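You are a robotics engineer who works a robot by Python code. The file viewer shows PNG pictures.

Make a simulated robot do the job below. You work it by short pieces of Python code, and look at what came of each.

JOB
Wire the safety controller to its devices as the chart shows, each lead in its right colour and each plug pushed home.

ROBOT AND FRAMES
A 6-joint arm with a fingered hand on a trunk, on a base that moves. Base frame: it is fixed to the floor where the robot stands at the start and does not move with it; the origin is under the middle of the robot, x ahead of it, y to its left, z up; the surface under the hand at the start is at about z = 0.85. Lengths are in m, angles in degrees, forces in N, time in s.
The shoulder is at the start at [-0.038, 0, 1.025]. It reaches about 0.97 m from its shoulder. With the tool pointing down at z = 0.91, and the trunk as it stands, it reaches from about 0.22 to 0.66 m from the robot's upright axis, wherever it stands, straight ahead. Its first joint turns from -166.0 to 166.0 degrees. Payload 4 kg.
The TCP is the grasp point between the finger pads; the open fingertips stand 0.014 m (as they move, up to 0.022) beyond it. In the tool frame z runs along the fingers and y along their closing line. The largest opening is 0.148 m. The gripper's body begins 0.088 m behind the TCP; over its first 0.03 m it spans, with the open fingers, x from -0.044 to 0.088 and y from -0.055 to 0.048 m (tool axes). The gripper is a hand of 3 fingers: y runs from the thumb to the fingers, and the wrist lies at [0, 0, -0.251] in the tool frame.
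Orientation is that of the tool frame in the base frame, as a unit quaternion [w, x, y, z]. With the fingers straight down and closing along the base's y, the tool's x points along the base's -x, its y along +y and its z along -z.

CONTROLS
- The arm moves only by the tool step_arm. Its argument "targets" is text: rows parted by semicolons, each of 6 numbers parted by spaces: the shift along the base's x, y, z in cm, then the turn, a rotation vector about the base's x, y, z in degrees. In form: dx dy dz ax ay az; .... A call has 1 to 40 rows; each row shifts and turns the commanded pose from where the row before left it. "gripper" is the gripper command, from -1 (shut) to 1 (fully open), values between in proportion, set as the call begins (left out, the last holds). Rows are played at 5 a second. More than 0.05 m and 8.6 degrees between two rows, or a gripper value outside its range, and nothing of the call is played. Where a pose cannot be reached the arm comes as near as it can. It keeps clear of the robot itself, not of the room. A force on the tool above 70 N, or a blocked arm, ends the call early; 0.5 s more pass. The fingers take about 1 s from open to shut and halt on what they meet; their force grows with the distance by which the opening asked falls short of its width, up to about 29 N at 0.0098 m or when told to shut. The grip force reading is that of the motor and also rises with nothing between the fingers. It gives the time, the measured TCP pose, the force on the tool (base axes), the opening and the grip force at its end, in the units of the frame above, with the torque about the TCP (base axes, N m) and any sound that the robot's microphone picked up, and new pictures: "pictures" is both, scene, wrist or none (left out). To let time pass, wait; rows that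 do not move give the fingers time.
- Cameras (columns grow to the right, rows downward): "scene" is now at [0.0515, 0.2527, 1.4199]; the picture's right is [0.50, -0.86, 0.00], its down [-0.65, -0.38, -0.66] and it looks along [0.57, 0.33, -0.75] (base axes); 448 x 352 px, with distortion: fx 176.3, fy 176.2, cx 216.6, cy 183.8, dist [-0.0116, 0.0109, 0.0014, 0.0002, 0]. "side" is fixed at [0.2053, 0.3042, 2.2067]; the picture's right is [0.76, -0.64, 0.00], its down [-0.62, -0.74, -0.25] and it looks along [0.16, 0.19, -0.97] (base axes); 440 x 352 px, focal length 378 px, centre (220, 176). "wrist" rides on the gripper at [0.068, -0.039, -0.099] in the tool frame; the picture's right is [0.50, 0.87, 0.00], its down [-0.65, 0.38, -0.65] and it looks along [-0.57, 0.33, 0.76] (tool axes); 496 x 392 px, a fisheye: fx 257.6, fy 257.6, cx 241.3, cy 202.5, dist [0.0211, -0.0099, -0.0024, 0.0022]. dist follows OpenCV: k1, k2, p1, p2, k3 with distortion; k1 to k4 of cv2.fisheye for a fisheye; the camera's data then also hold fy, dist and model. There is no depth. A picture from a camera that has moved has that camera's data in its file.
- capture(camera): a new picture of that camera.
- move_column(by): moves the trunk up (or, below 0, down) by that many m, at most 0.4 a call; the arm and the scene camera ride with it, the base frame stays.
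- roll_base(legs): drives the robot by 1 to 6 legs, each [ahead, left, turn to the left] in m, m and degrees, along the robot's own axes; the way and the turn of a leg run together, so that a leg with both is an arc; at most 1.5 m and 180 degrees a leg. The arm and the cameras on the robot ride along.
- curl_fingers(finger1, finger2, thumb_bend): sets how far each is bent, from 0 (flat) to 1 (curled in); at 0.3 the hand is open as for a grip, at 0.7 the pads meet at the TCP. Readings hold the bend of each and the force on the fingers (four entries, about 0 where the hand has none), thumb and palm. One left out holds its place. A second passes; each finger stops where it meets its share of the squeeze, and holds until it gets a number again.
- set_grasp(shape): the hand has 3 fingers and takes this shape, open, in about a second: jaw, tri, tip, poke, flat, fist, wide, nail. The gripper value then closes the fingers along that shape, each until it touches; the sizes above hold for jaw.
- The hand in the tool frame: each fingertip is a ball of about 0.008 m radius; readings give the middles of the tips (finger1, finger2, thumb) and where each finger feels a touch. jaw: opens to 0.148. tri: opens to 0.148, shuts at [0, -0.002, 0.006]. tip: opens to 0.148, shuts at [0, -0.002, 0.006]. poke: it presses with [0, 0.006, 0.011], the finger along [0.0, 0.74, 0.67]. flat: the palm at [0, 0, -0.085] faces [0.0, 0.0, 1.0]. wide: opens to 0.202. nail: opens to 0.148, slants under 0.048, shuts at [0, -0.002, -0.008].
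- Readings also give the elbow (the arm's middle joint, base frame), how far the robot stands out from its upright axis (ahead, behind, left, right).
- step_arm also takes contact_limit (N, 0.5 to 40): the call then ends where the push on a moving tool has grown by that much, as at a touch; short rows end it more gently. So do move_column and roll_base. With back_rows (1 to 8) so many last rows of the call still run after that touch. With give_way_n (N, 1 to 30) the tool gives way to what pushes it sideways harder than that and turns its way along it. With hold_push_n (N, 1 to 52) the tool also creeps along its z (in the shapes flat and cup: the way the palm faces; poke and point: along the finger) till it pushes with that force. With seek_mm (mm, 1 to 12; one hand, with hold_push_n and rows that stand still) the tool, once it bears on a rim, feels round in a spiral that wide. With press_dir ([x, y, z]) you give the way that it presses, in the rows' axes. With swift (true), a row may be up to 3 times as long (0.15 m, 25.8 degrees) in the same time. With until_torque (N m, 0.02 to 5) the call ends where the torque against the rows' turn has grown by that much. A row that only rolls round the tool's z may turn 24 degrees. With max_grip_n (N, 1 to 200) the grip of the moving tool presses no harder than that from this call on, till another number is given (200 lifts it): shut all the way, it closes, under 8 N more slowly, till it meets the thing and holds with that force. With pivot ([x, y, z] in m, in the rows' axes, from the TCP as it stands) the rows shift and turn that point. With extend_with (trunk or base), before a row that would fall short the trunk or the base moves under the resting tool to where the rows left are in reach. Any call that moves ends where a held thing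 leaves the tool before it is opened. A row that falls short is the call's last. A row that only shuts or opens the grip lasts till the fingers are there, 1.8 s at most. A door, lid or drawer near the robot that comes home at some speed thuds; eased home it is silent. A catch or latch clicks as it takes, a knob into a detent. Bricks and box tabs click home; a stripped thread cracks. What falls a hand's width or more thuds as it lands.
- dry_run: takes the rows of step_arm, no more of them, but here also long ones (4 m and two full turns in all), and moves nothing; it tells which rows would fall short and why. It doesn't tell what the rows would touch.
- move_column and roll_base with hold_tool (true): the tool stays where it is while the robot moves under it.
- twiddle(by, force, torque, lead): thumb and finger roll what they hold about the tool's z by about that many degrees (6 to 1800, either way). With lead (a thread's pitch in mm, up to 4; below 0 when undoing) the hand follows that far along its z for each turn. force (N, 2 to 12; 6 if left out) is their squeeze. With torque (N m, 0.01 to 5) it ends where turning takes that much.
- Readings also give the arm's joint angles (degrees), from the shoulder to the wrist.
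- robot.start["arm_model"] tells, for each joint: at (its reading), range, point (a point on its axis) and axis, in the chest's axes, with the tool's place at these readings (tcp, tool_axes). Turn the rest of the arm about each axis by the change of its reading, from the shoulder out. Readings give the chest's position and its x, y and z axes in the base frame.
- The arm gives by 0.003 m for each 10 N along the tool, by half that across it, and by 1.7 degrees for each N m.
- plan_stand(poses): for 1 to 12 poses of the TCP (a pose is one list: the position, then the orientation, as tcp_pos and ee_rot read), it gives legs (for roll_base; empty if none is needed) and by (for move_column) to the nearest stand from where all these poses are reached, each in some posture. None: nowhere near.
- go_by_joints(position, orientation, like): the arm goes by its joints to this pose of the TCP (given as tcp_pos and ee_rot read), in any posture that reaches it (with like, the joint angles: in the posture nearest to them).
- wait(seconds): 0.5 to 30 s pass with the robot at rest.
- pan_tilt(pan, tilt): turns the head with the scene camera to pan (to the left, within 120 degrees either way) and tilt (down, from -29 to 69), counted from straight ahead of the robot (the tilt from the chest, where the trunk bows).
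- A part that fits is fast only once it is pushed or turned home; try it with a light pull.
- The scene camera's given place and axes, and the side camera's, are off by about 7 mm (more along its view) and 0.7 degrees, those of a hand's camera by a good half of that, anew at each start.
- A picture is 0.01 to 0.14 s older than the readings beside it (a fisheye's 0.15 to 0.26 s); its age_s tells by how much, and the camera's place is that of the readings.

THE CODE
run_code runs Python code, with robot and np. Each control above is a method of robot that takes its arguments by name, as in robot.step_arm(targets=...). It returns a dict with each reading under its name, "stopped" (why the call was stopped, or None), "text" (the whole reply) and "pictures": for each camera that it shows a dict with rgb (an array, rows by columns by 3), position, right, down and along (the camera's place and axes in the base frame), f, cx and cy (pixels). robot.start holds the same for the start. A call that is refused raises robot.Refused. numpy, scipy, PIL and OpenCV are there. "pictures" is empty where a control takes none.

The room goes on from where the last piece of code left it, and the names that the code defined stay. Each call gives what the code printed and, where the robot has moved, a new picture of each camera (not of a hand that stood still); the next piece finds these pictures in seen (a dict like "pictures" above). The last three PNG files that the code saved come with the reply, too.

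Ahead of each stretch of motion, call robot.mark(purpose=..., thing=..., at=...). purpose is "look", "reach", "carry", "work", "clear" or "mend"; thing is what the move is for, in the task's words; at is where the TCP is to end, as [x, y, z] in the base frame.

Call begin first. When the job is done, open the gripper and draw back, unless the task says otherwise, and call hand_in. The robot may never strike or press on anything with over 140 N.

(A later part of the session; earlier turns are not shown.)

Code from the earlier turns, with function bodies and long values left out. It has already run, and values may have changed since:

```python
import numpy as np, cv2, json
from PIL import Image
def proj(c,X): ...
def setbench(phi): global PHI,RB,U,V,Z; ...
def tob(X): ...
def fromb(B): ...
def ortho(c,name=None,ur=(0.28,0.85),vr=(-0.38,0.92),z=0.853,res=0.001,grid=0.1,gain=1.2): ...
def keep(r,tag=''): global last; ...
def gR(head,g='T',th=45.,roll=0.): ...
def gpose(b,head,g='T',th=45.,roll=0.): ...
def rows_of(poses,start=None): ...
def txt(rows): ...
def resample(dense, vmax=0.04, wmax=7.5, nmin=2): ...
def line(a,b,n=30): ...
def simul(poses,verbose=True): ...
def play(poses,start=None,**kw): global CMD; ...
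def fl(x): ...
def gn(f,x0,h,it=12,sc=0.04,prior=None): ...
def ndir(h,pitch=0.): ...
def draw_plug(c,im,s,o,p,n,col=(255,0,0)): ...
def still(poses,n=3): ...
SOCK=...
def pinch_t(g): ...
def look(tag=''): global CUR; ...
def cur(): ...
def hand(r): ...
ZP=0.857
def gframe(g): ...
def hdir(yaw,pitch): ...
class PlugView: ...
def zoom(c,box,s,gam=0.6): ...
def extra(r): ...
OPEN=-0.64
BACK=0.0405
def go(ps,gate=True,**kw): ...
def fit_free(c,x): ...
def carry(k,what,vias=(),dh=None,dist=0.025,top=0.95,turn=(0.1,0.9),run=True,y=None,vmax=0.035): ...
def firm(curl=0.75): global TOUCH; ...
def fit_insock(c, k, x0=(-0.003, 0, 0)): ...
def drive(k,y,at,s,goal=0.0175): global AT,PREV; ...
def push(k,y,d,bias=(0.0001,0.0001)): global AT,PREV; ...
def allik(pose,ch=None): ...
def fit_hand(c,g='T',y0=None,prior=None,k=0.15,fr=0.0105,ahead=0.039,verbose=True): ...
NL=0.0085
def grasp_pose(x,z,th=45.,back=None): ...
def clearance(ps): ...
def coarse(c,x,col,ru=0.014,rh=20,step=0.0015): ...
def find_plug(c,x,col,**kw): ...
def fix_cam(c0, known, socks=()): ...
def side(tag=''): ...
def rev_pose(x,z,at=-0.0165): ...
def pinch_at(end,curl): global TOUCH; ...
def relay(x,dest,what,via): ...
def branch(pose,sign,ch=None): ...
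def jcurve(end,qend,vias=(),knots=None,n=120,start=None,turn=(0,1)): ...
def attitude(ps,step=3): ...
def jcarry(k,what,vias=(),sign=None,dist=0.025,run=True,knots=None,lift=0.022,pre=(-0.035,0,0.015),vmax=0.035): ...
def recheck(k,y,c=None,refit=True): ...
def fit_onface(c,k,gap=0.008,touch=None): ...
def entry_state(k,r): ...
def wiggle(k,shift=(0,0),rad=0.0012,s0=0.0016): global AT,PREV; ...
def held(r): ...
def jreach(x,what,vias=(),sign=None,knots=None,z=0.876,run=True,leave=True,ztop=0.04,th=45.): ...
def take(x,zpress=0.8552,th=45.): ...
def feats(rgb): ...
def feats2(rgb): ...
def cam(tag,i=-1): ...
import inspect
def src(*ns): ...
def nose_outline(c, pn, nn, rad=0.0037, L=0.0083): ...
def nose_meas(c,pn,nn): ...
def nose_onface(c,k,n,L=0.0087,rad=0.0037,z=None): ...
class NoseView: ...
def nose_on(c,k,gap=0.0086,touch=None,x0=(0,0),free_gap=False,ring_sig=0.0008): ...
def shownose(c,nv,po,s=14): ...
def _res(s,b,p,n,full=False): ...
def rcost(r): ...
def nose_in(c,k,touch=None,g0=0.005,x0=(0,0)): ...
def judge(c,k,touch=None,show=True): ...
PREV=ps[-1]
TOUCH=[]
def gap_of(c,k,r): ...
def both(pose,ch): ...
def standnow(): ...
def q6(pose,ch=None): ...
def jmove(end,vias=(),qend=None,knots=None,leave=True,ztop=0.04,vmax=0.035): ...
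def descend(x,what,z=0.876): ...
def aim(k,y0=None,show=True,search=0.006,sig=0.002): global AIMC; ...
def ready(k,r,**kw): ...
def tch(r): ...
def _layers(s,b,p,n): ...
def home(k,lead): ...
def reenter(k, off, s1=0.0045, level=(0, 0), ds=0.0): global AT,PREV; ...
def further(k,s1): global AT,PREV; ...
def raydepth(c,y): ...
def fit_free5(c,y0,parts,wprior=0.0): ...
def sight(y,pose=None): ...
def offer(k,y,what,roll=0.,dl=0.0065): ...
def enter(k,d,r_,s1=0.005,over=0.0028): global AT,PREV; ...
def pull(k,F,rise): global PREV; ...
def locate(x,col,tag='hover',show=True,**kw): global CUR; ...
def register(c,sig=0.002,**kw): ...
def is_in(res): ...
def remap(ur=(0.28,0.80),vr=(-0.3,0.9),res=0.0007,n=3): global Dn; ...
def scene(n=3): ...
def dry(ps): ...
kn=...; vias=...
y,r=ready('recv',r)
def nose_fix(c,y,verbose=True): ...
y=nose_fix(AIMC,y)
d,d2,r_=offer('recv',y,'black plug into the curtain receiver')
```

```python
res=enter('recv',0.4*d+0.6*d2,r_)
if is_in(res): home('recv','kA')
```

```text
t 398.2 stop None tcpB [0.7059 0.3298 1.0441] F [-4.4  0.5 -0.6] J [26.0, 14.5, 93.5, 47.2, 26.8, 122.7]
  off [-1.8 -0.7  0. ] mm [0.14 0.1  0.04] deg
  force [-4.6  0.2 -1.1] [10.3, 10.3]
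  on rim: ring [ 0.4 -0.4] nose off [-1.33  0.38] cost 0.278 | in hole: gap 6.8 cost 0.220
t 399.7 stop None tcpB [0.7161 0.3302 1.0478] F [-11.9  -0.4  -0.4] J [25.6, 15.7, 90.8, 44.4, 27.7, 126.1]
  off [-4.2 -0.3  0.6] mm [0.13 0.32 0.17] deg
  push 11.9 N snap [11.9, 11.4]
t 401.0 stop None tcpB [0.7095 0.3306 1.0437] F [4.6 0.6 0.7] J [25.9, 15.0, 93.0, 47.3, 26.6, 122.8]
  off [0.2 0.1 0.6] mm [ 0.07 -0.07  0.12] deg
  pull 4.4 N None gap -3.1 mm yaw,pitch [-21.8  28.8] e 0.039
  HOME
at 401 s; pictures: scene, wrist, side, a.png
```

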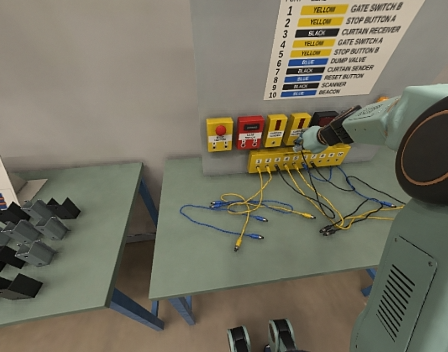

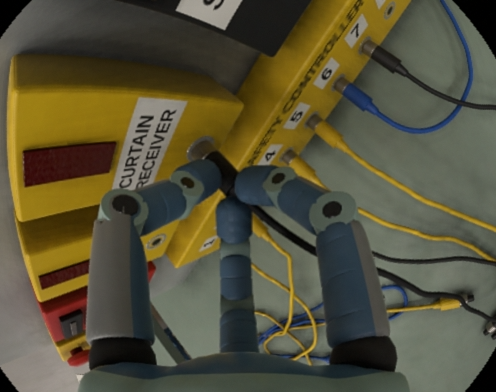

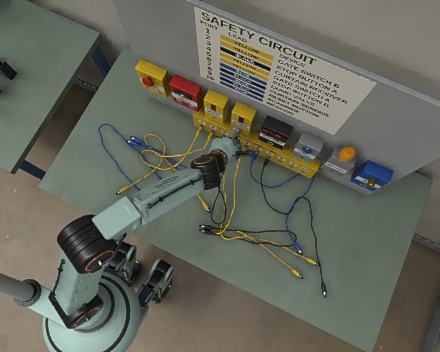

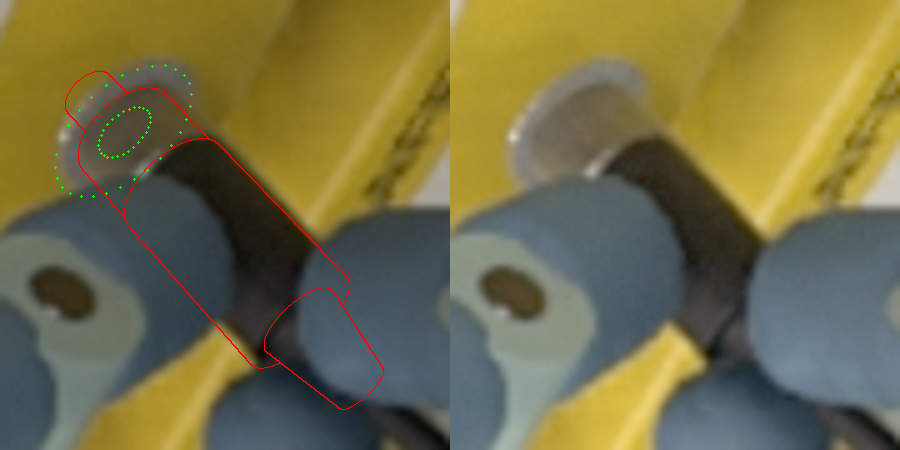

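```python
def pull(k,F,rise):
    global PREV
    back=F/1500+0.0028; t=(PREV[0]-U*back-UPD*rise,PREV[1]); ps=[(PREV[0]+(t[0]-PREV[0])*a,t[1]) for a in(.35,.7,1,1,1)]
    r=play(ps,start=PREV); PREV=t; Fp=tob(r['ft_force'])[0]*.5+tob(r['mean force'])[0]*.5
    c=look('pull '+k); print('  pull %.1f N'%Fp,r.get('heard'))
    uv=np.round(proj(c,fromb(SOCK[k]))[0]).astype(int); a,b=uv-[24,26]
    Image.fromarray(zoom(c,(a,b,a+90,b+90),5)).save('a.png')
    return Fp>1.0
UPD=Z.copy()
remap(); S=scene(); ortho(S,'b.png',ur=(0.28,0.80),vr=(-0.2,0.9),z=0.855,res=0.0007,gain=1.35)
c=look('x'); ortho(c,'c.png',ur=(0.38,0.72),vr=(0.2,0.75),z=0.855,res=0.0004,gain=1.6,grid=0.05);
```

```text
at 401 s; pictures: a.png, b.png, c.png
```

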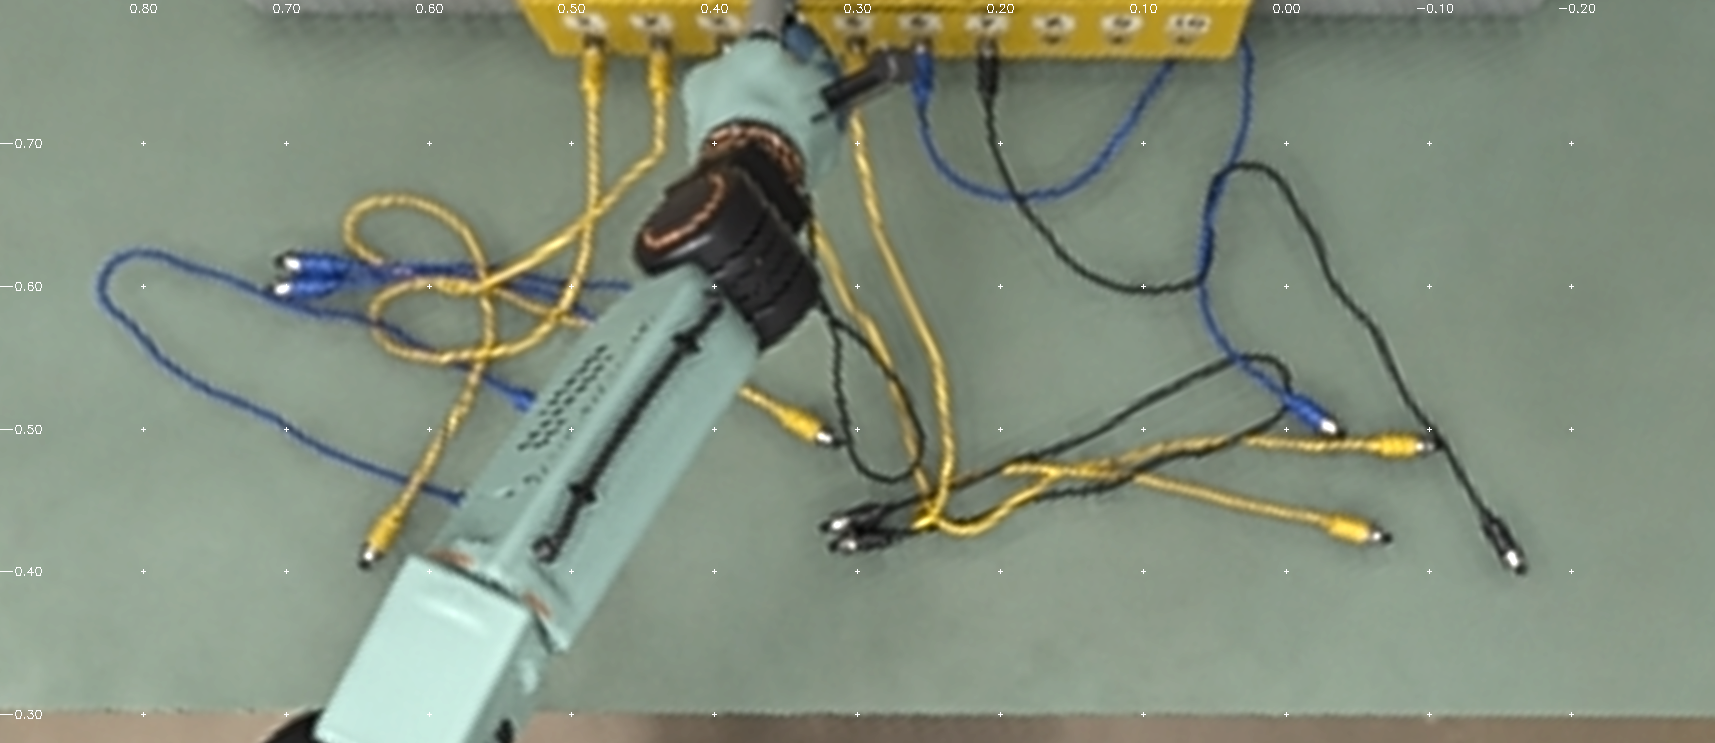

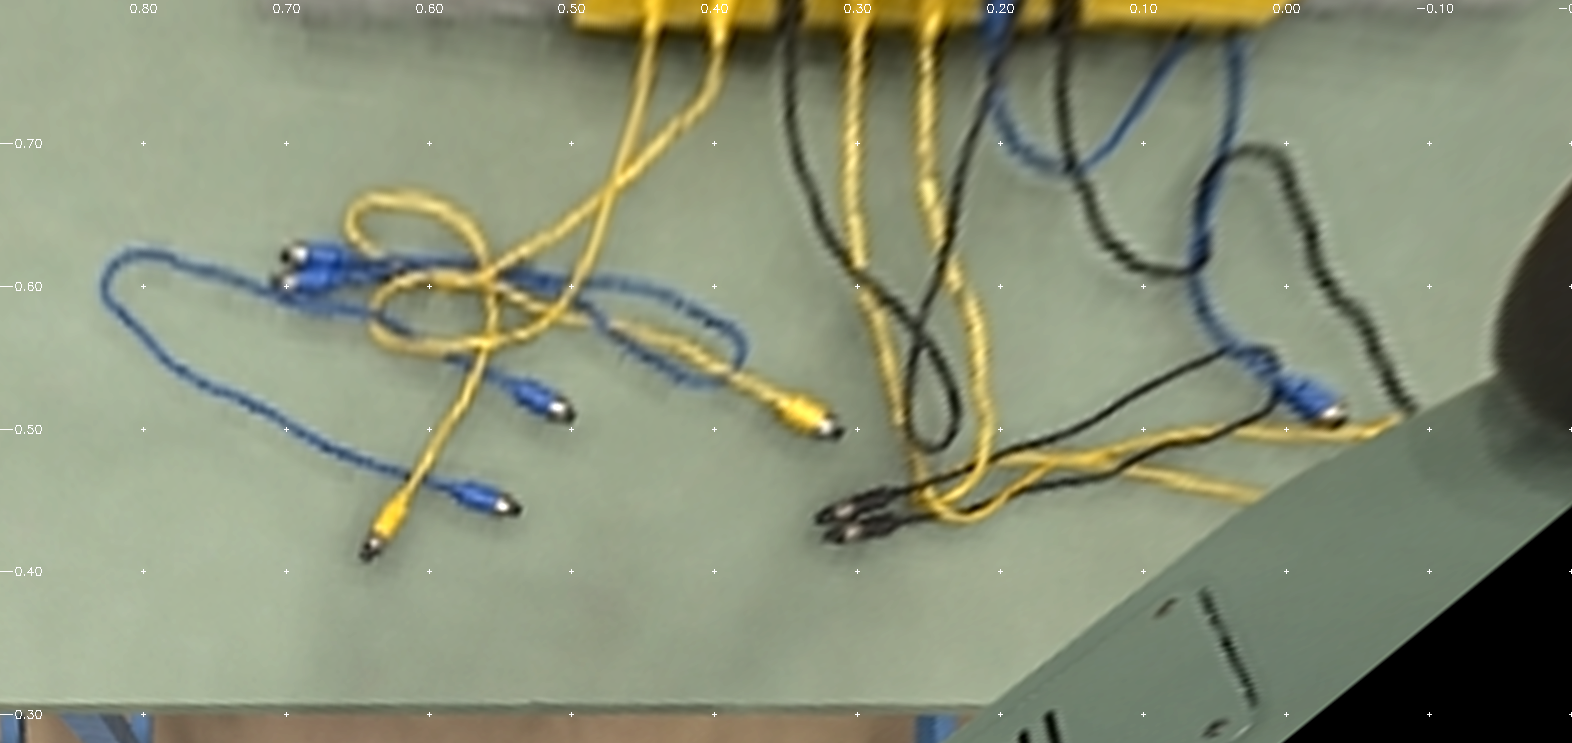

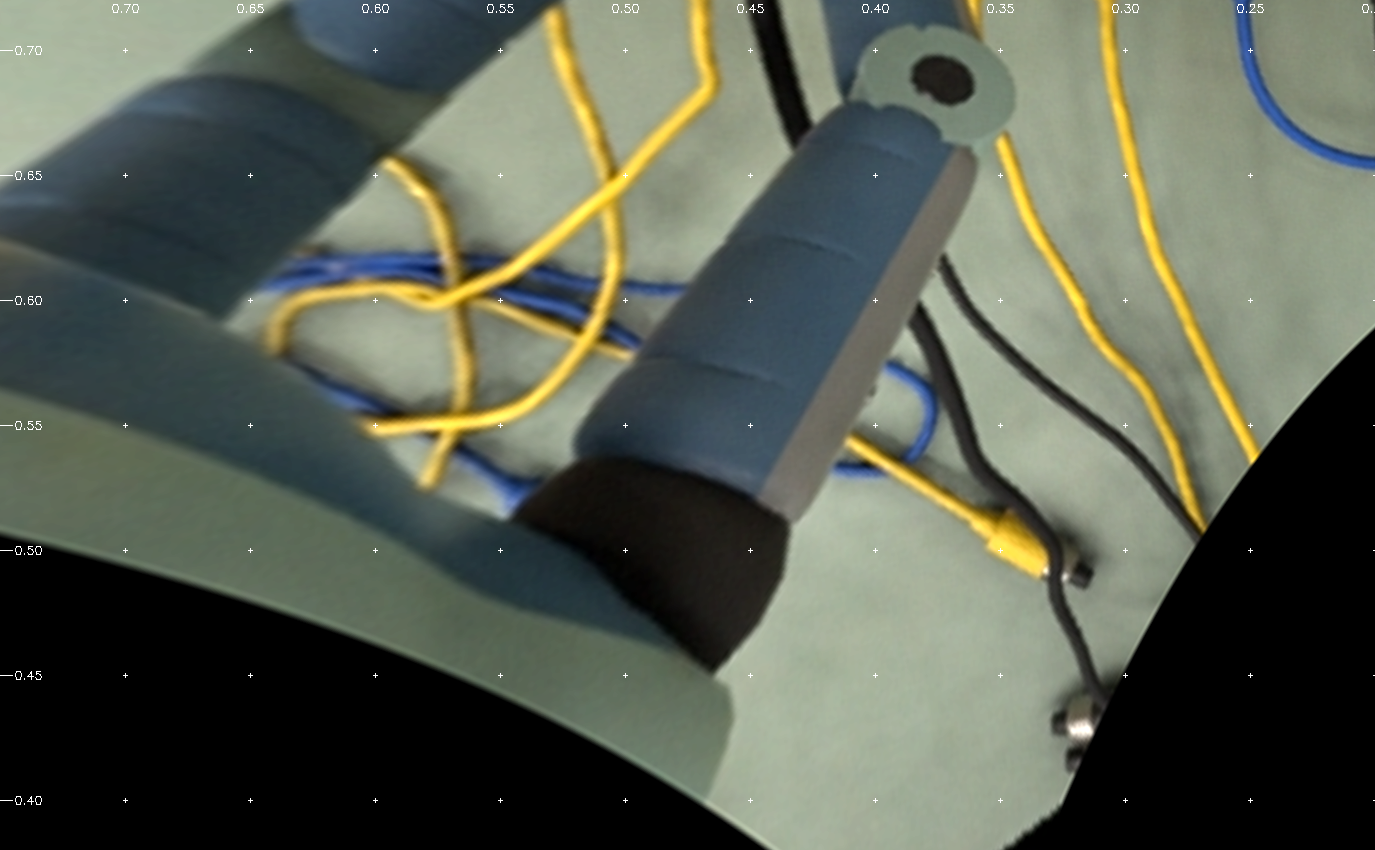

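```python
x0=np.array([0.4105,0.294,98.])
vias=[(0.55,0.31,1.08),(0.45,0.285,1.0)]
ps=jreach(x0,'black lead for port 9',vias=vias,sign=1,z=0.884,run=False)
if dry(ps):
    r=jreach(x0,'black lead for port 9',vias=vias,sign=1,z=0.884)
    xf=locate(np.array([0.421,0.294,98.]),'k',ru=0.005,rh=8); c=cam('hover'); xb=locate(np.array([0.437,0.298,104.]),'k',ru=0.005,rh=8)
    im=zoom(c,(150,90,350,290),4,0.7)
    for x_ in(xf,xb): draw_plug(c,im,4,(150,90),fromb([x_[0],x_[1],ZP])+ndir(x_[2])*.021,ndir(x_[2]))
    Image.fromarray(np.hstack([im,zoom(c,(150,90,350,290),4,0.7)])).save('a.png')
```

```text
clearance palm, wrist, camera, thumb [0.062 0.162 0.059 0.015] lowest tcp 0.895
  head/pitch/roll [(-2, 0, 0), (12, -6, -8), (37, -18, -12), (68, -19, -2), (93, -3, 1), (97, 0, 0)]
rows 23 endJ [51. 38. 85. 28. 93. 19.] margin [111.  80.  48. 117.  21.  48.] min|J6| 27 err 0.0000 wrist umax 0.534
  DRY: every row is in reach
  clearance palm, wrist, camera, thumb [0.062 0.162 0.059 0.015] lowest tcp 0.895
  head/pitch/roll [(-2, 0, 0), (12, -6, -8), (37, -18, -12), (68, -19, -2), (93, -3, 1), (97, 0, 0)]
rows 23 endJ [51. 38. 85. 28. 93. 19.] margin [111.  80.  48. 117.  21.  48.] min|J6| 27 err 0.0000 wrist umax 0.534
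t 405.6 stop None tcpB [0.4123 0.2758 0.8938] F [-0.   0.2 -0.3] J [51.1, 37.9, 85.1, 28.0, 92.9, 19.0]
  off [-0.6 -0.9 -1.2] mm [0.01 0.03 0.12] deg
  plug [ 0.4188  0.2901 97.0102] e 0.024 dz 0.3 tips rel [[-38.0, -7.3, 26.1], [-38.1, 30.3, 26.2]]
  plug [  0.4336   0.2985 106.7301] e 0.023 dz 0.3 tips rel [[-42.7, 12.3, 26.1], [-36.5, 49.4, 26.2]]
at 406 s; pictures: scene, wrist, side, a.png
```

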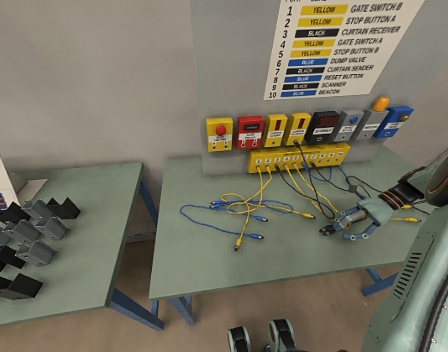

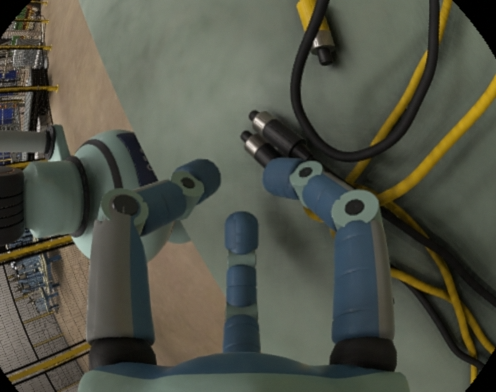

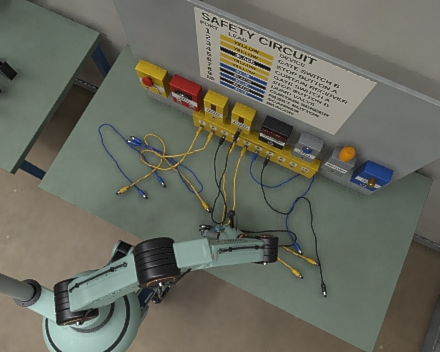

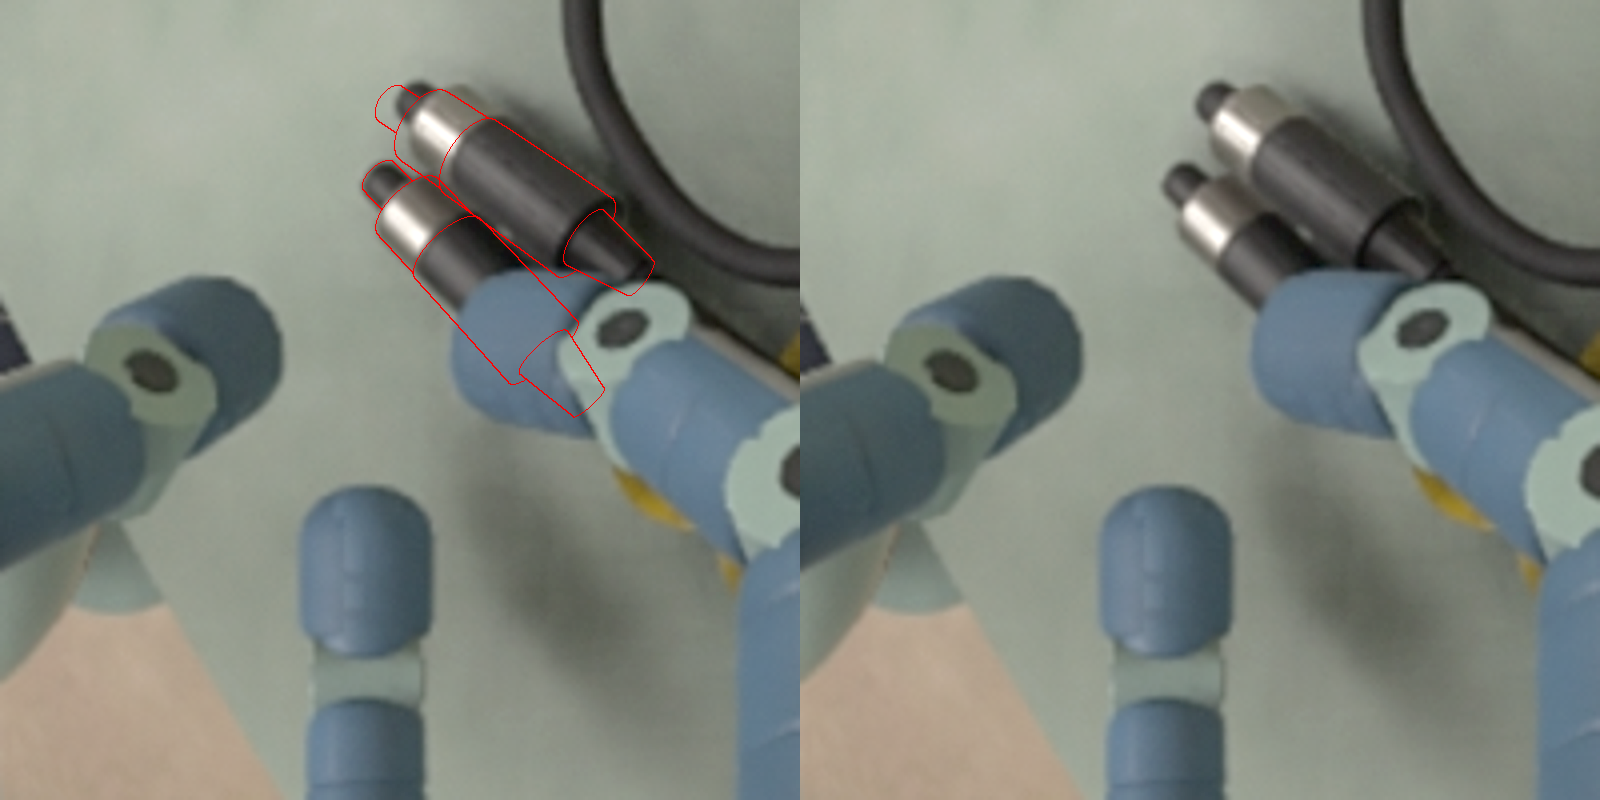

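```python
def take_between(x,side_,o0=0.0075,o1=0.0012,zpress=0.8552):
    # side_: +1 if the neighbour lies on the plug's right (the hand starts offset to the left)
    global TOUCH
    l_=np.cross(Z,ndir(x[2]))*side_; P=lambda o,z:(grasp_pose(x,z)[0]+l_*o,grasp_pose(x,z)[1]); z0=cur()[0][2]-grasp_pose(x,0)[0][2]
    ps=[P(o0,z0-0.003),P(o0,0.872),P(o0,0.8665),P(o0*0.62+o1*0.38,0.8635),P(o0*.2+o1*.8,0.860),P(o1,0.857),P(o1,zpress),P(o1,zpress)]
    r=play(ps); f0=r['finger forces'][:2]
    r=keep(robot.curl_fingers(finger1=0.76,finger2=0.76)); print('  pressed',f0,'stop',r['stopped']); hand(r)
    for n_ in(0.76,0.77):
        if not held(r) or min(r['finger forces'][:2])>=5.8: break
        r=firm(n_)
    TOUCH=[]; return r
r=take_between(xf,1)
c=look('took'); Image.fromarray(zoom(c,(150,90,400,300),4,0.7)).save('a.png')
```

```text
t 407.7 stop None tcpB [0.4204 0.2724 0.8704] F [-1.1  0.7  8.3] J [50.5, 40.7, 84.0, 29.3, 90.6, 18.8]
  off [ 0.6 -0.1  4.2] mm [-0.08 -0.63  0.3 ] deg
  pressed [0.0, 0.8] stop None
open 0.0047 grip 0.1 bend [0.76, 0.7, 0.63] ff [0.0, 0.0, 0.0, 0.1, 0.0, 0.0] tips [[-0.0024, -0.0038, -0.0018], [-0.0102, 0.004, 0.0039], [-0.0006, -0.0205, 0.0057]] touch None tq [0.0, -0.02, 0.01]
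at 410 s; pictures: scene, wrist, side, a.png
```

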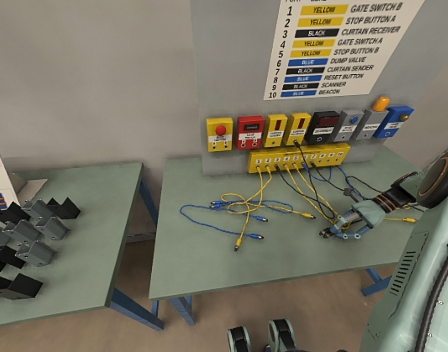

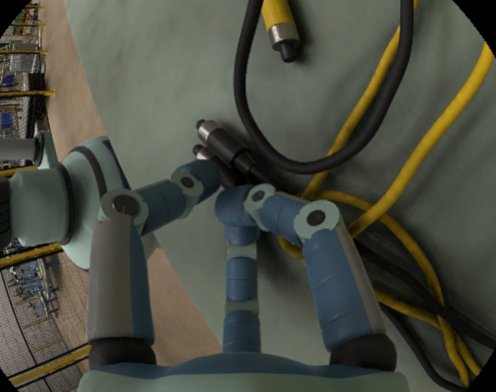

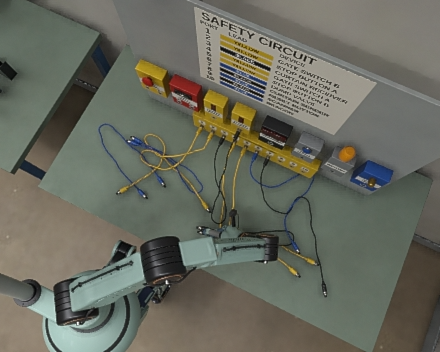

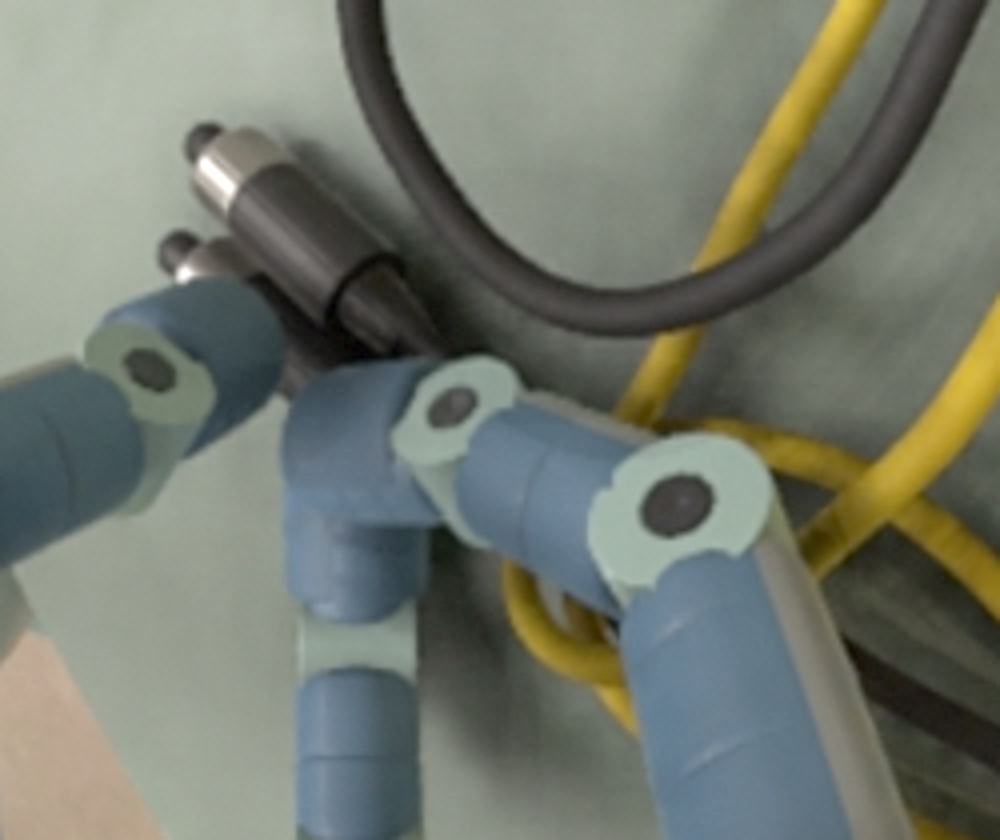

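```python
p,R=cur(); l_=np.cross(Z,ndir(xf[2])); t=(p+Z*0.024+l_*0.006,R)
robot.mark(purpose="mend",thing="black lead for port 9",at=fl(t[0]))
r=play([(p+Z*0.008,R),(p+Z*0.018+l_*0.003,R)]+[t]*5,gripper=OPEN); hand(r)
c=look('hover'); Image.fromarray(zoom(c,(150,90,400,300),4,0.7)).save('a.png'); ortho(c,'b.png',ur=(0.37,0.49),vr=(0.19,0.35),z=0.857,res=0.00015,gain=1.5,grid=0.01);
```

```text
t 411.1 stop None tcpB [0.4146 0.2716 0.892 ] F [-0.1  0.4  0.2] J [51.2, 38.5, 84.2, 28.7, 92.8, 19.4]
  off [ 0.6 -0.4  1.6] mm [ 0.09  0.11 -0.01] deg
open 0.0272 grip 0.1 bend [0.63, 0.63, 0.62] ff [0.1, 0.1, 0.0, 0.1, 0.1, 0.0] tips [[0.0175, 0.0096, 0.0061], [-0.0178, 0.0113, 0.0054], [0.0008, -0.0221, 0.006]] touch None tq [-0.01, 0.03, -0.01]
at 411 s; pictures: scene, wrist, side, a.png, b.png
```

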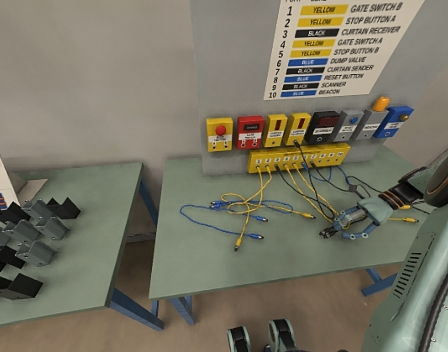

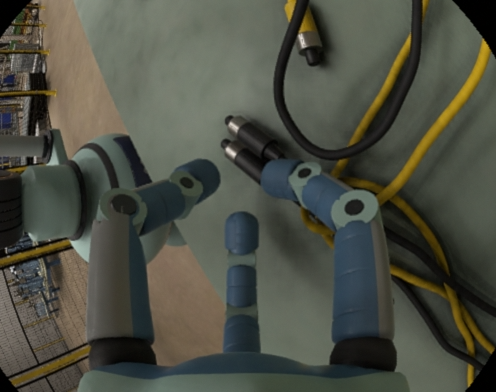

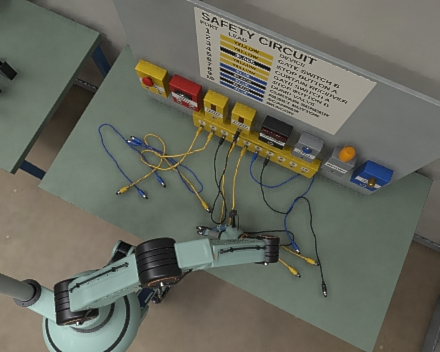

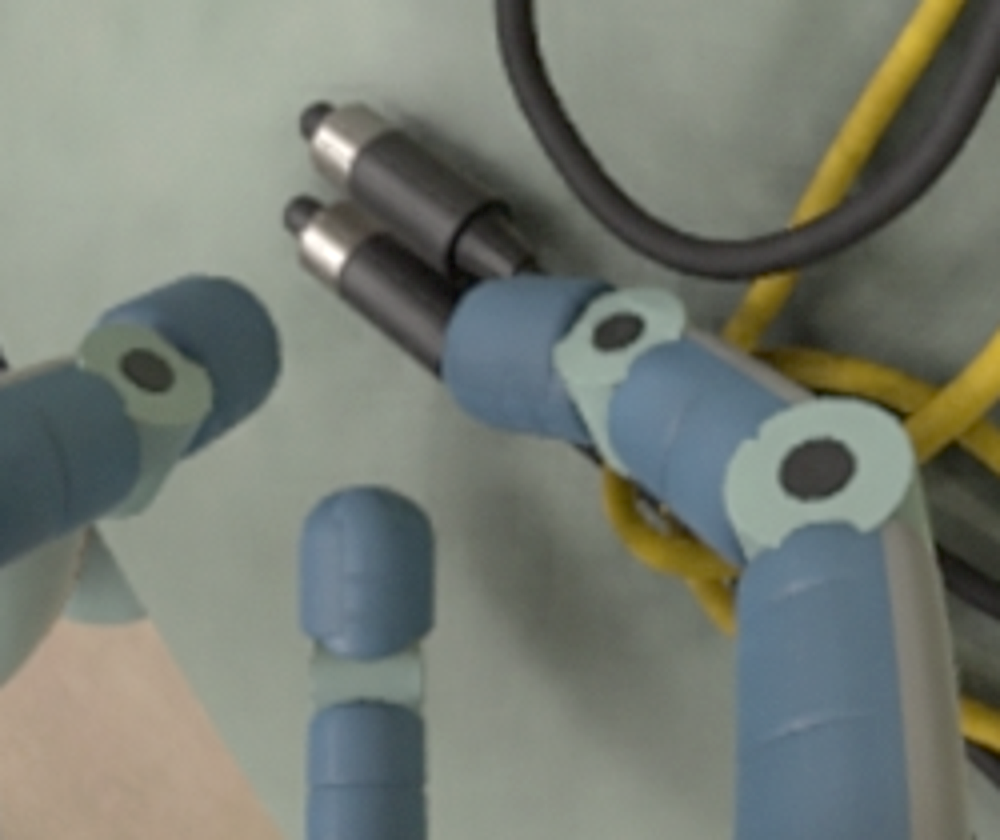

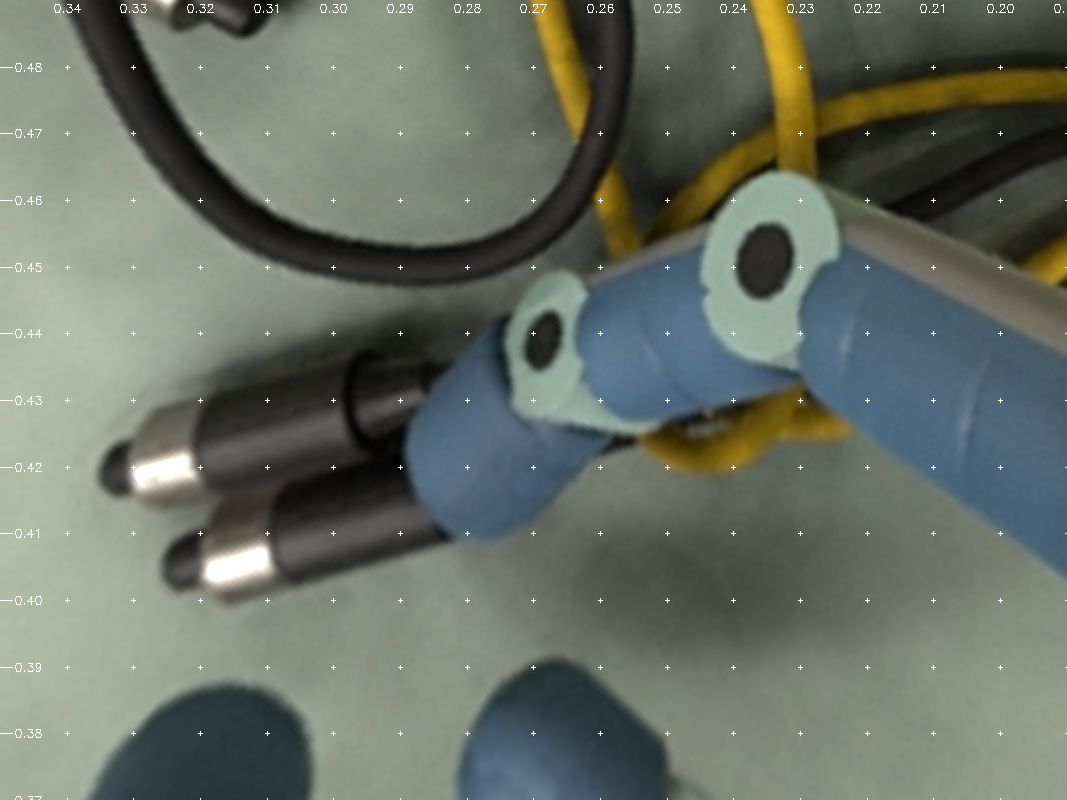

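```python
xf=locate(np.array([0.411,0.2995,104.]),'k',ru=0.003,rh=4); c=cam('hover')
pv_=None
def fit_tilt(c,x):
    def pose(x): n=ndir(x[2],x[4]); return fromb([x[0],x[1],ZP+x[3]])+n*0.021,n
    x=np.r_[x,0,0]
    for mg in(0.003,0.003):
        pv=PlugView(c,*pose(x),margin=mg,fr=0.0105); x,e=gn(lambda x:np.r_[pv.res(*pose(x)),np.repeat([x[3]/0.002*0.03,x[4]/5*0.03],25)],x,[2e-4,2e-4,.7,3e-4,1])
    return x,e,pose(x)
xb,e,pb=fit_tilt(c,[0.426,0.3105,103.]); print(xb,e)
im=zoom(c,(190,90,330,210),6,0.7); draw_plug(c,im,6,(190,90),fromb([xf[0],xf[1],ZP])+ndir(xf[2])*.021,ndir(xf[2])); draw_plug(c,im,6,(190,90),*pb,col=(0,255,0)); Image.fromarray(im).save('a.png')
nf=ndir(xf[2]); lf=np.cross(Z,nf); o=fromb([xf[0],xf[1],ZP])+nf*.021
for nm,P in(('rear nose tip',pb[0]+pb[1]*NL),('rear nut',pb[0]),('rear shoulder',pb[0]-pb[1]*.0337)): print(nm,np.round([(P-o)@nf*1e3,(P-o)@lf*1e3,(P-o)[2]*1e3],1))
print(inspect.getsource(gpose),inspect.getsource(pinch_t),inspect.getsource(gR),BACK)
```

```text
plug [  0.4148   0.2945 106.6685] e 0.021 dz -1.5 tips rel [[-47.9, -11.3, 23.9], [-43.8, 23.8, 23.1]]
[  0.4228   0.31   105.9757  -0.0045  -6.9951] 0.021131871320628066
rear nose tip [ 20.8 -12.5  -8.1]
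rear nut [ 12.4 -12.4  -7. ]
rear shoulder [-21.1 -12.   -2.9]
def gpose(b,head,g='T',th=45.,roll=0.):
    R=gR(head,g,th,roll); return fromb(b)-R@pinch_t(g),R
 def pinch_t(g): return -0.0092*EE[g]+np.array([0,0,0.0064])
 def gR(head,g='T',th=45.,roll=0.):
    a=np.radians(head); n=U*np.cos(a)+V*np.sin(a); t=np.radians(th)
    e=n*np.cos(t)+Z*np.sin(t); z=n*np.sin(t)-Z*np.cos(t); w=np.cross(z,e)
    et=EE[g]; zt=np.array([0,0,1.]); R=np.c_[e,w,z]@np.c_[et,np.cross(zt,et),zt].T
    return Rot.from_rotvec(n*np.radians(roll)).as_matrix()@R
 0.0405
at 411 s; pictures: a.png
```

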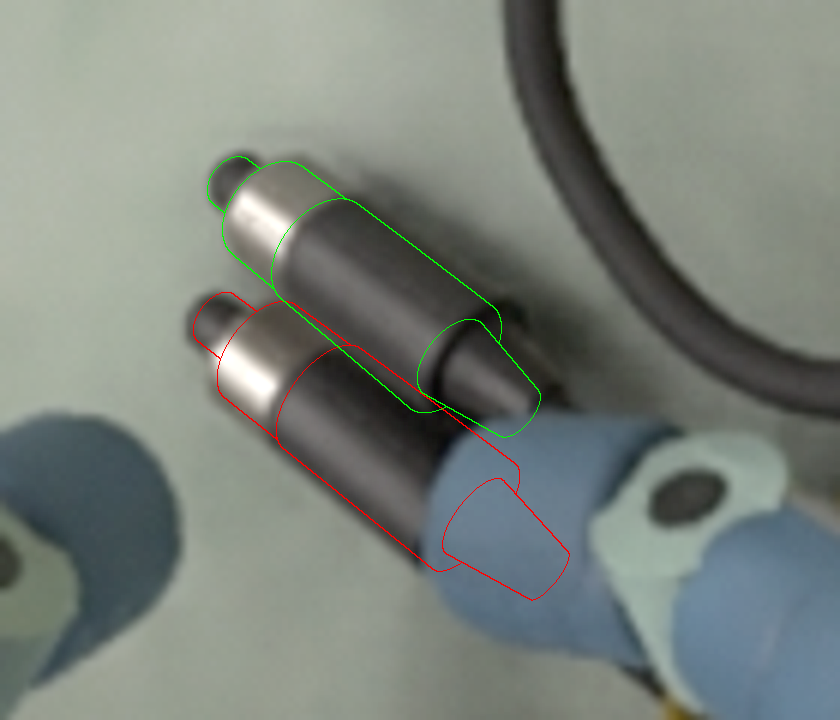

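```python
xf=np.array([0.4140,0.2960,106.])
def PF(x,a,l,z,t): 
    n=ndir(x[2]); b=tob(fromb([x[0],x[1],0])+n*(.021+a)+np.cross(Z,n)*l); return gpose([b[0],b[1],z],x[2],'T',t)
def through(keys,n=8):
    dn=[keys[0]]
    for a,b in zip(keys,keys[1:]): dn+=line(a,b,n)[1:]
    return dn
k1=[cur(),PF(xf,-0.005,0.016,0.884,22),PF(xf,0.0185,0.0195,0.872,8)]
ps=resample(through(k1),vmax=0.025,wmax=7)+[PF(xf,0.0185,0.0195,0.864,8),PF(xf,0.0185,0.019,0.8595,8),PF(xf,0.0175,0.012,0.8592,8),PF(xf,0.0165,0.003,0.8592,8),PF(xf,0.0165,-0.005,0.8592,8),PF(xf,0.0165,-0.009,0.8592,8)]
robot.mark(purpose="mend",thing="black lead for port 9",at=fl(ps[-1][0]))
r=go(still(ps,3)); hand(r)
c=look('hover'); Image.fromarray(zoom(c,(150,90,400,340),4,0.7)).save('a.png'); ortho(c,'b.png',ur=(0.37,0.49),vr=(0.21,0.37),z=0.857,res=0.00015,gain=1.5,grid=0.01);
```

```text
rows 16 endJ [ 35.  13. 118.  15.  47.  28.] margin [114.  82.  25. 136.  25. 144.] min|J6| 46 err 0.0000 wrist umax 0.436
t 414.4 stop None tcpB [0.4095 0.3425 0.8673] F [-1.2 -0.1 -0.3] J [35.0, 13.4, 117.9, 15.4, 47.0, 28.2]
  off [-0.6  0.1  0.5] mm [-0.17 -0.01 -0.02] deg
open 0.0279 grip 0.1 bend [0.63, 0.63, 0.62] ff [0.2, 0.0, 0.0, 0.0, 0.0, 0.0] tips [[0.018, 0.0114, 0.0058], [-0.0178, 0.0113, 0.0054], [0.0008, -0.0221, 0.006]] touch None tq [0.04, -0.02, 0.0]
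at 415 s; pictures: scene, wrist, side, a.png, b.png
```

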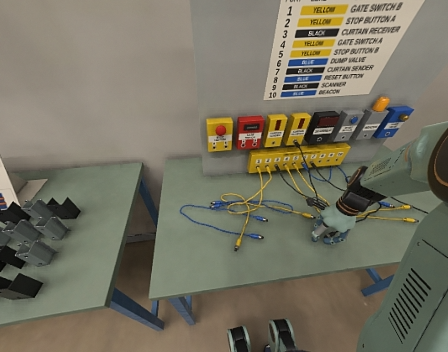

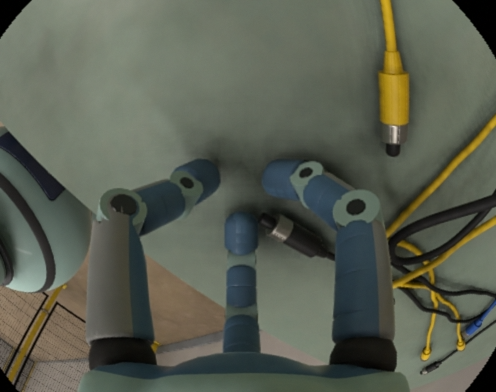

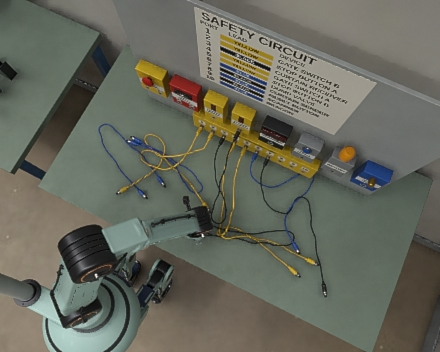

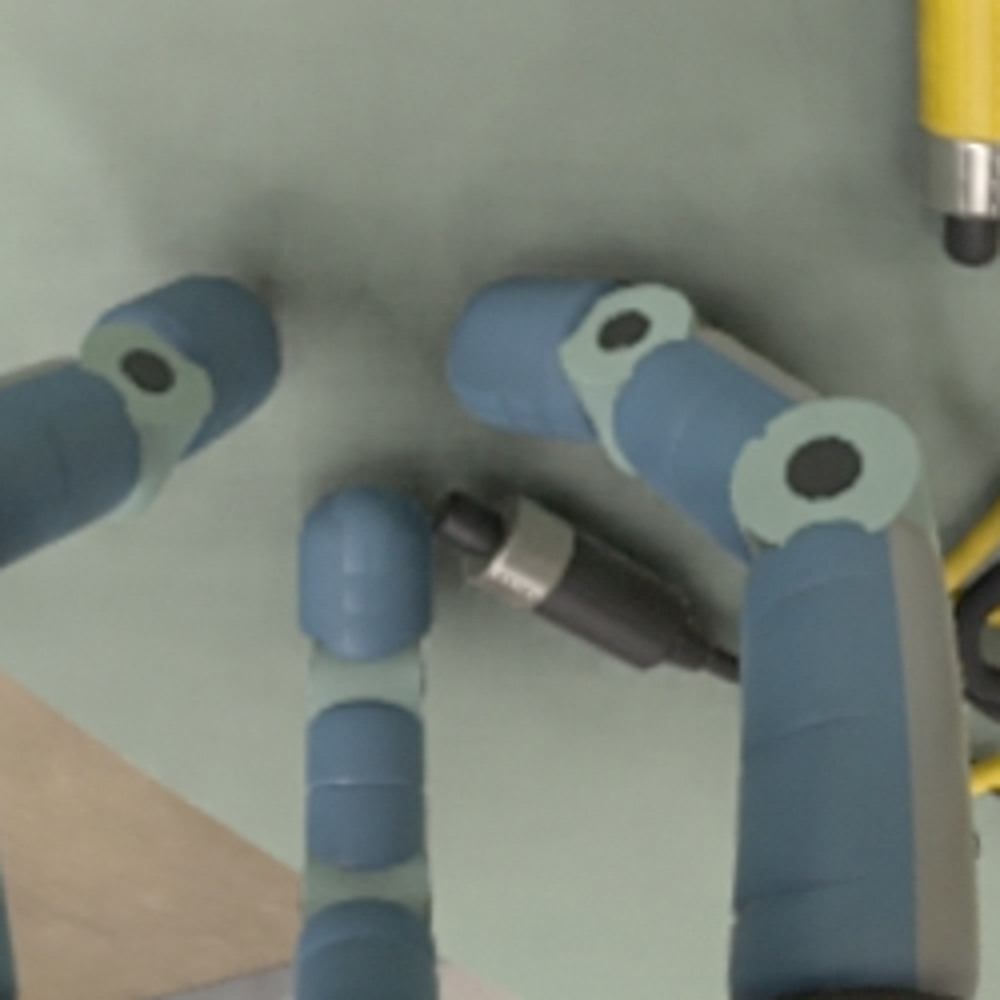

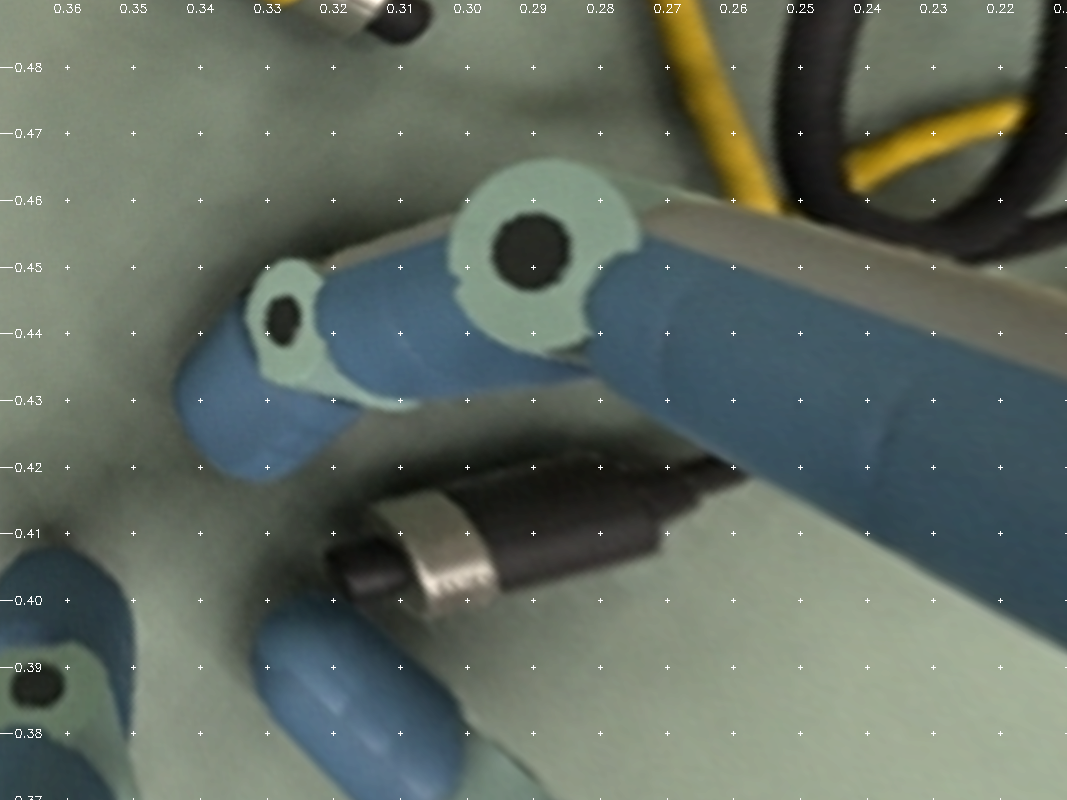

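```python
xf=locate(np.array([0.4105,0.290,102.]),'k',ru=0.004,rh=8); print(xf)
keys=[cur(),PF(xf,0.008,0.001,0.8595,10),PF(xf,-0.008,0.002,0.8592,26),PF(xf,-0.025,0.002,0.859,38),PF(xf,-0.0405,0.001,0.8588,45)]
ps=resample(through(keys),vmax=0.009,wmax=6)
robot.mark(purpose="reach",thing="black lead for port 9",at=fl(ps[-1][0]))
r=go(still(ps,3)); hand(r)
x=locate(xf,'k',ru=0.004,rh=8); c=cam('hover'); Image.fromarray(zoom(c,(150,90,400,300),4,0.7)).save('b.png')
```

```text
plug [  0.4117   0.2901 108.8334] e 0.022 dz -0.5 tips rel [[16.5, -30.5, 3.0], [18.3, 5.2, 3.4]]
[  0.4117   0.2901 108.8334]
rows 13 endJ [48. 42. 80. 23. 94. 14.] margin [116.  76.  29. 141.  21. 145.] min|J6| 48 err 0.0000 wrist umax 0.474
t 417.7 stop None tcpB [0.4174 0.2751 0.8702] F [-1.   1.7  3.6] J [47.6, 42.3, 80.1, 23.1, 94.3, 13.8]
  off [1.  1.9 0.4] mm [ 0.16 -0.18 -0.06] deg
open 0.0275 grip 0.2 bend [0.63, 0.63, 0.62] ff [1.0, 2.1, 0.0, 0.0, 0.1, 0.0] tips [[0.0175, 0.0102, 0.0064], [-0.017, 0.0104, 0.0062], [0.0008, -0.0221, 0.006]] touch [[0.015, 0.015, 0.0155], [-0.0151, 0.0135, 0.0154], None] tq [0.02, 0.0, 0.03]
  plug [  0.4125   0.2922 106.9655] e 0.022 dz 0.3 tips rel [[-41.3, -15.7, 1.2], [-42.7, 18.8, 1.1]]
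at 418 s; pictures: scene, wrist, side, a.png, b.png
```

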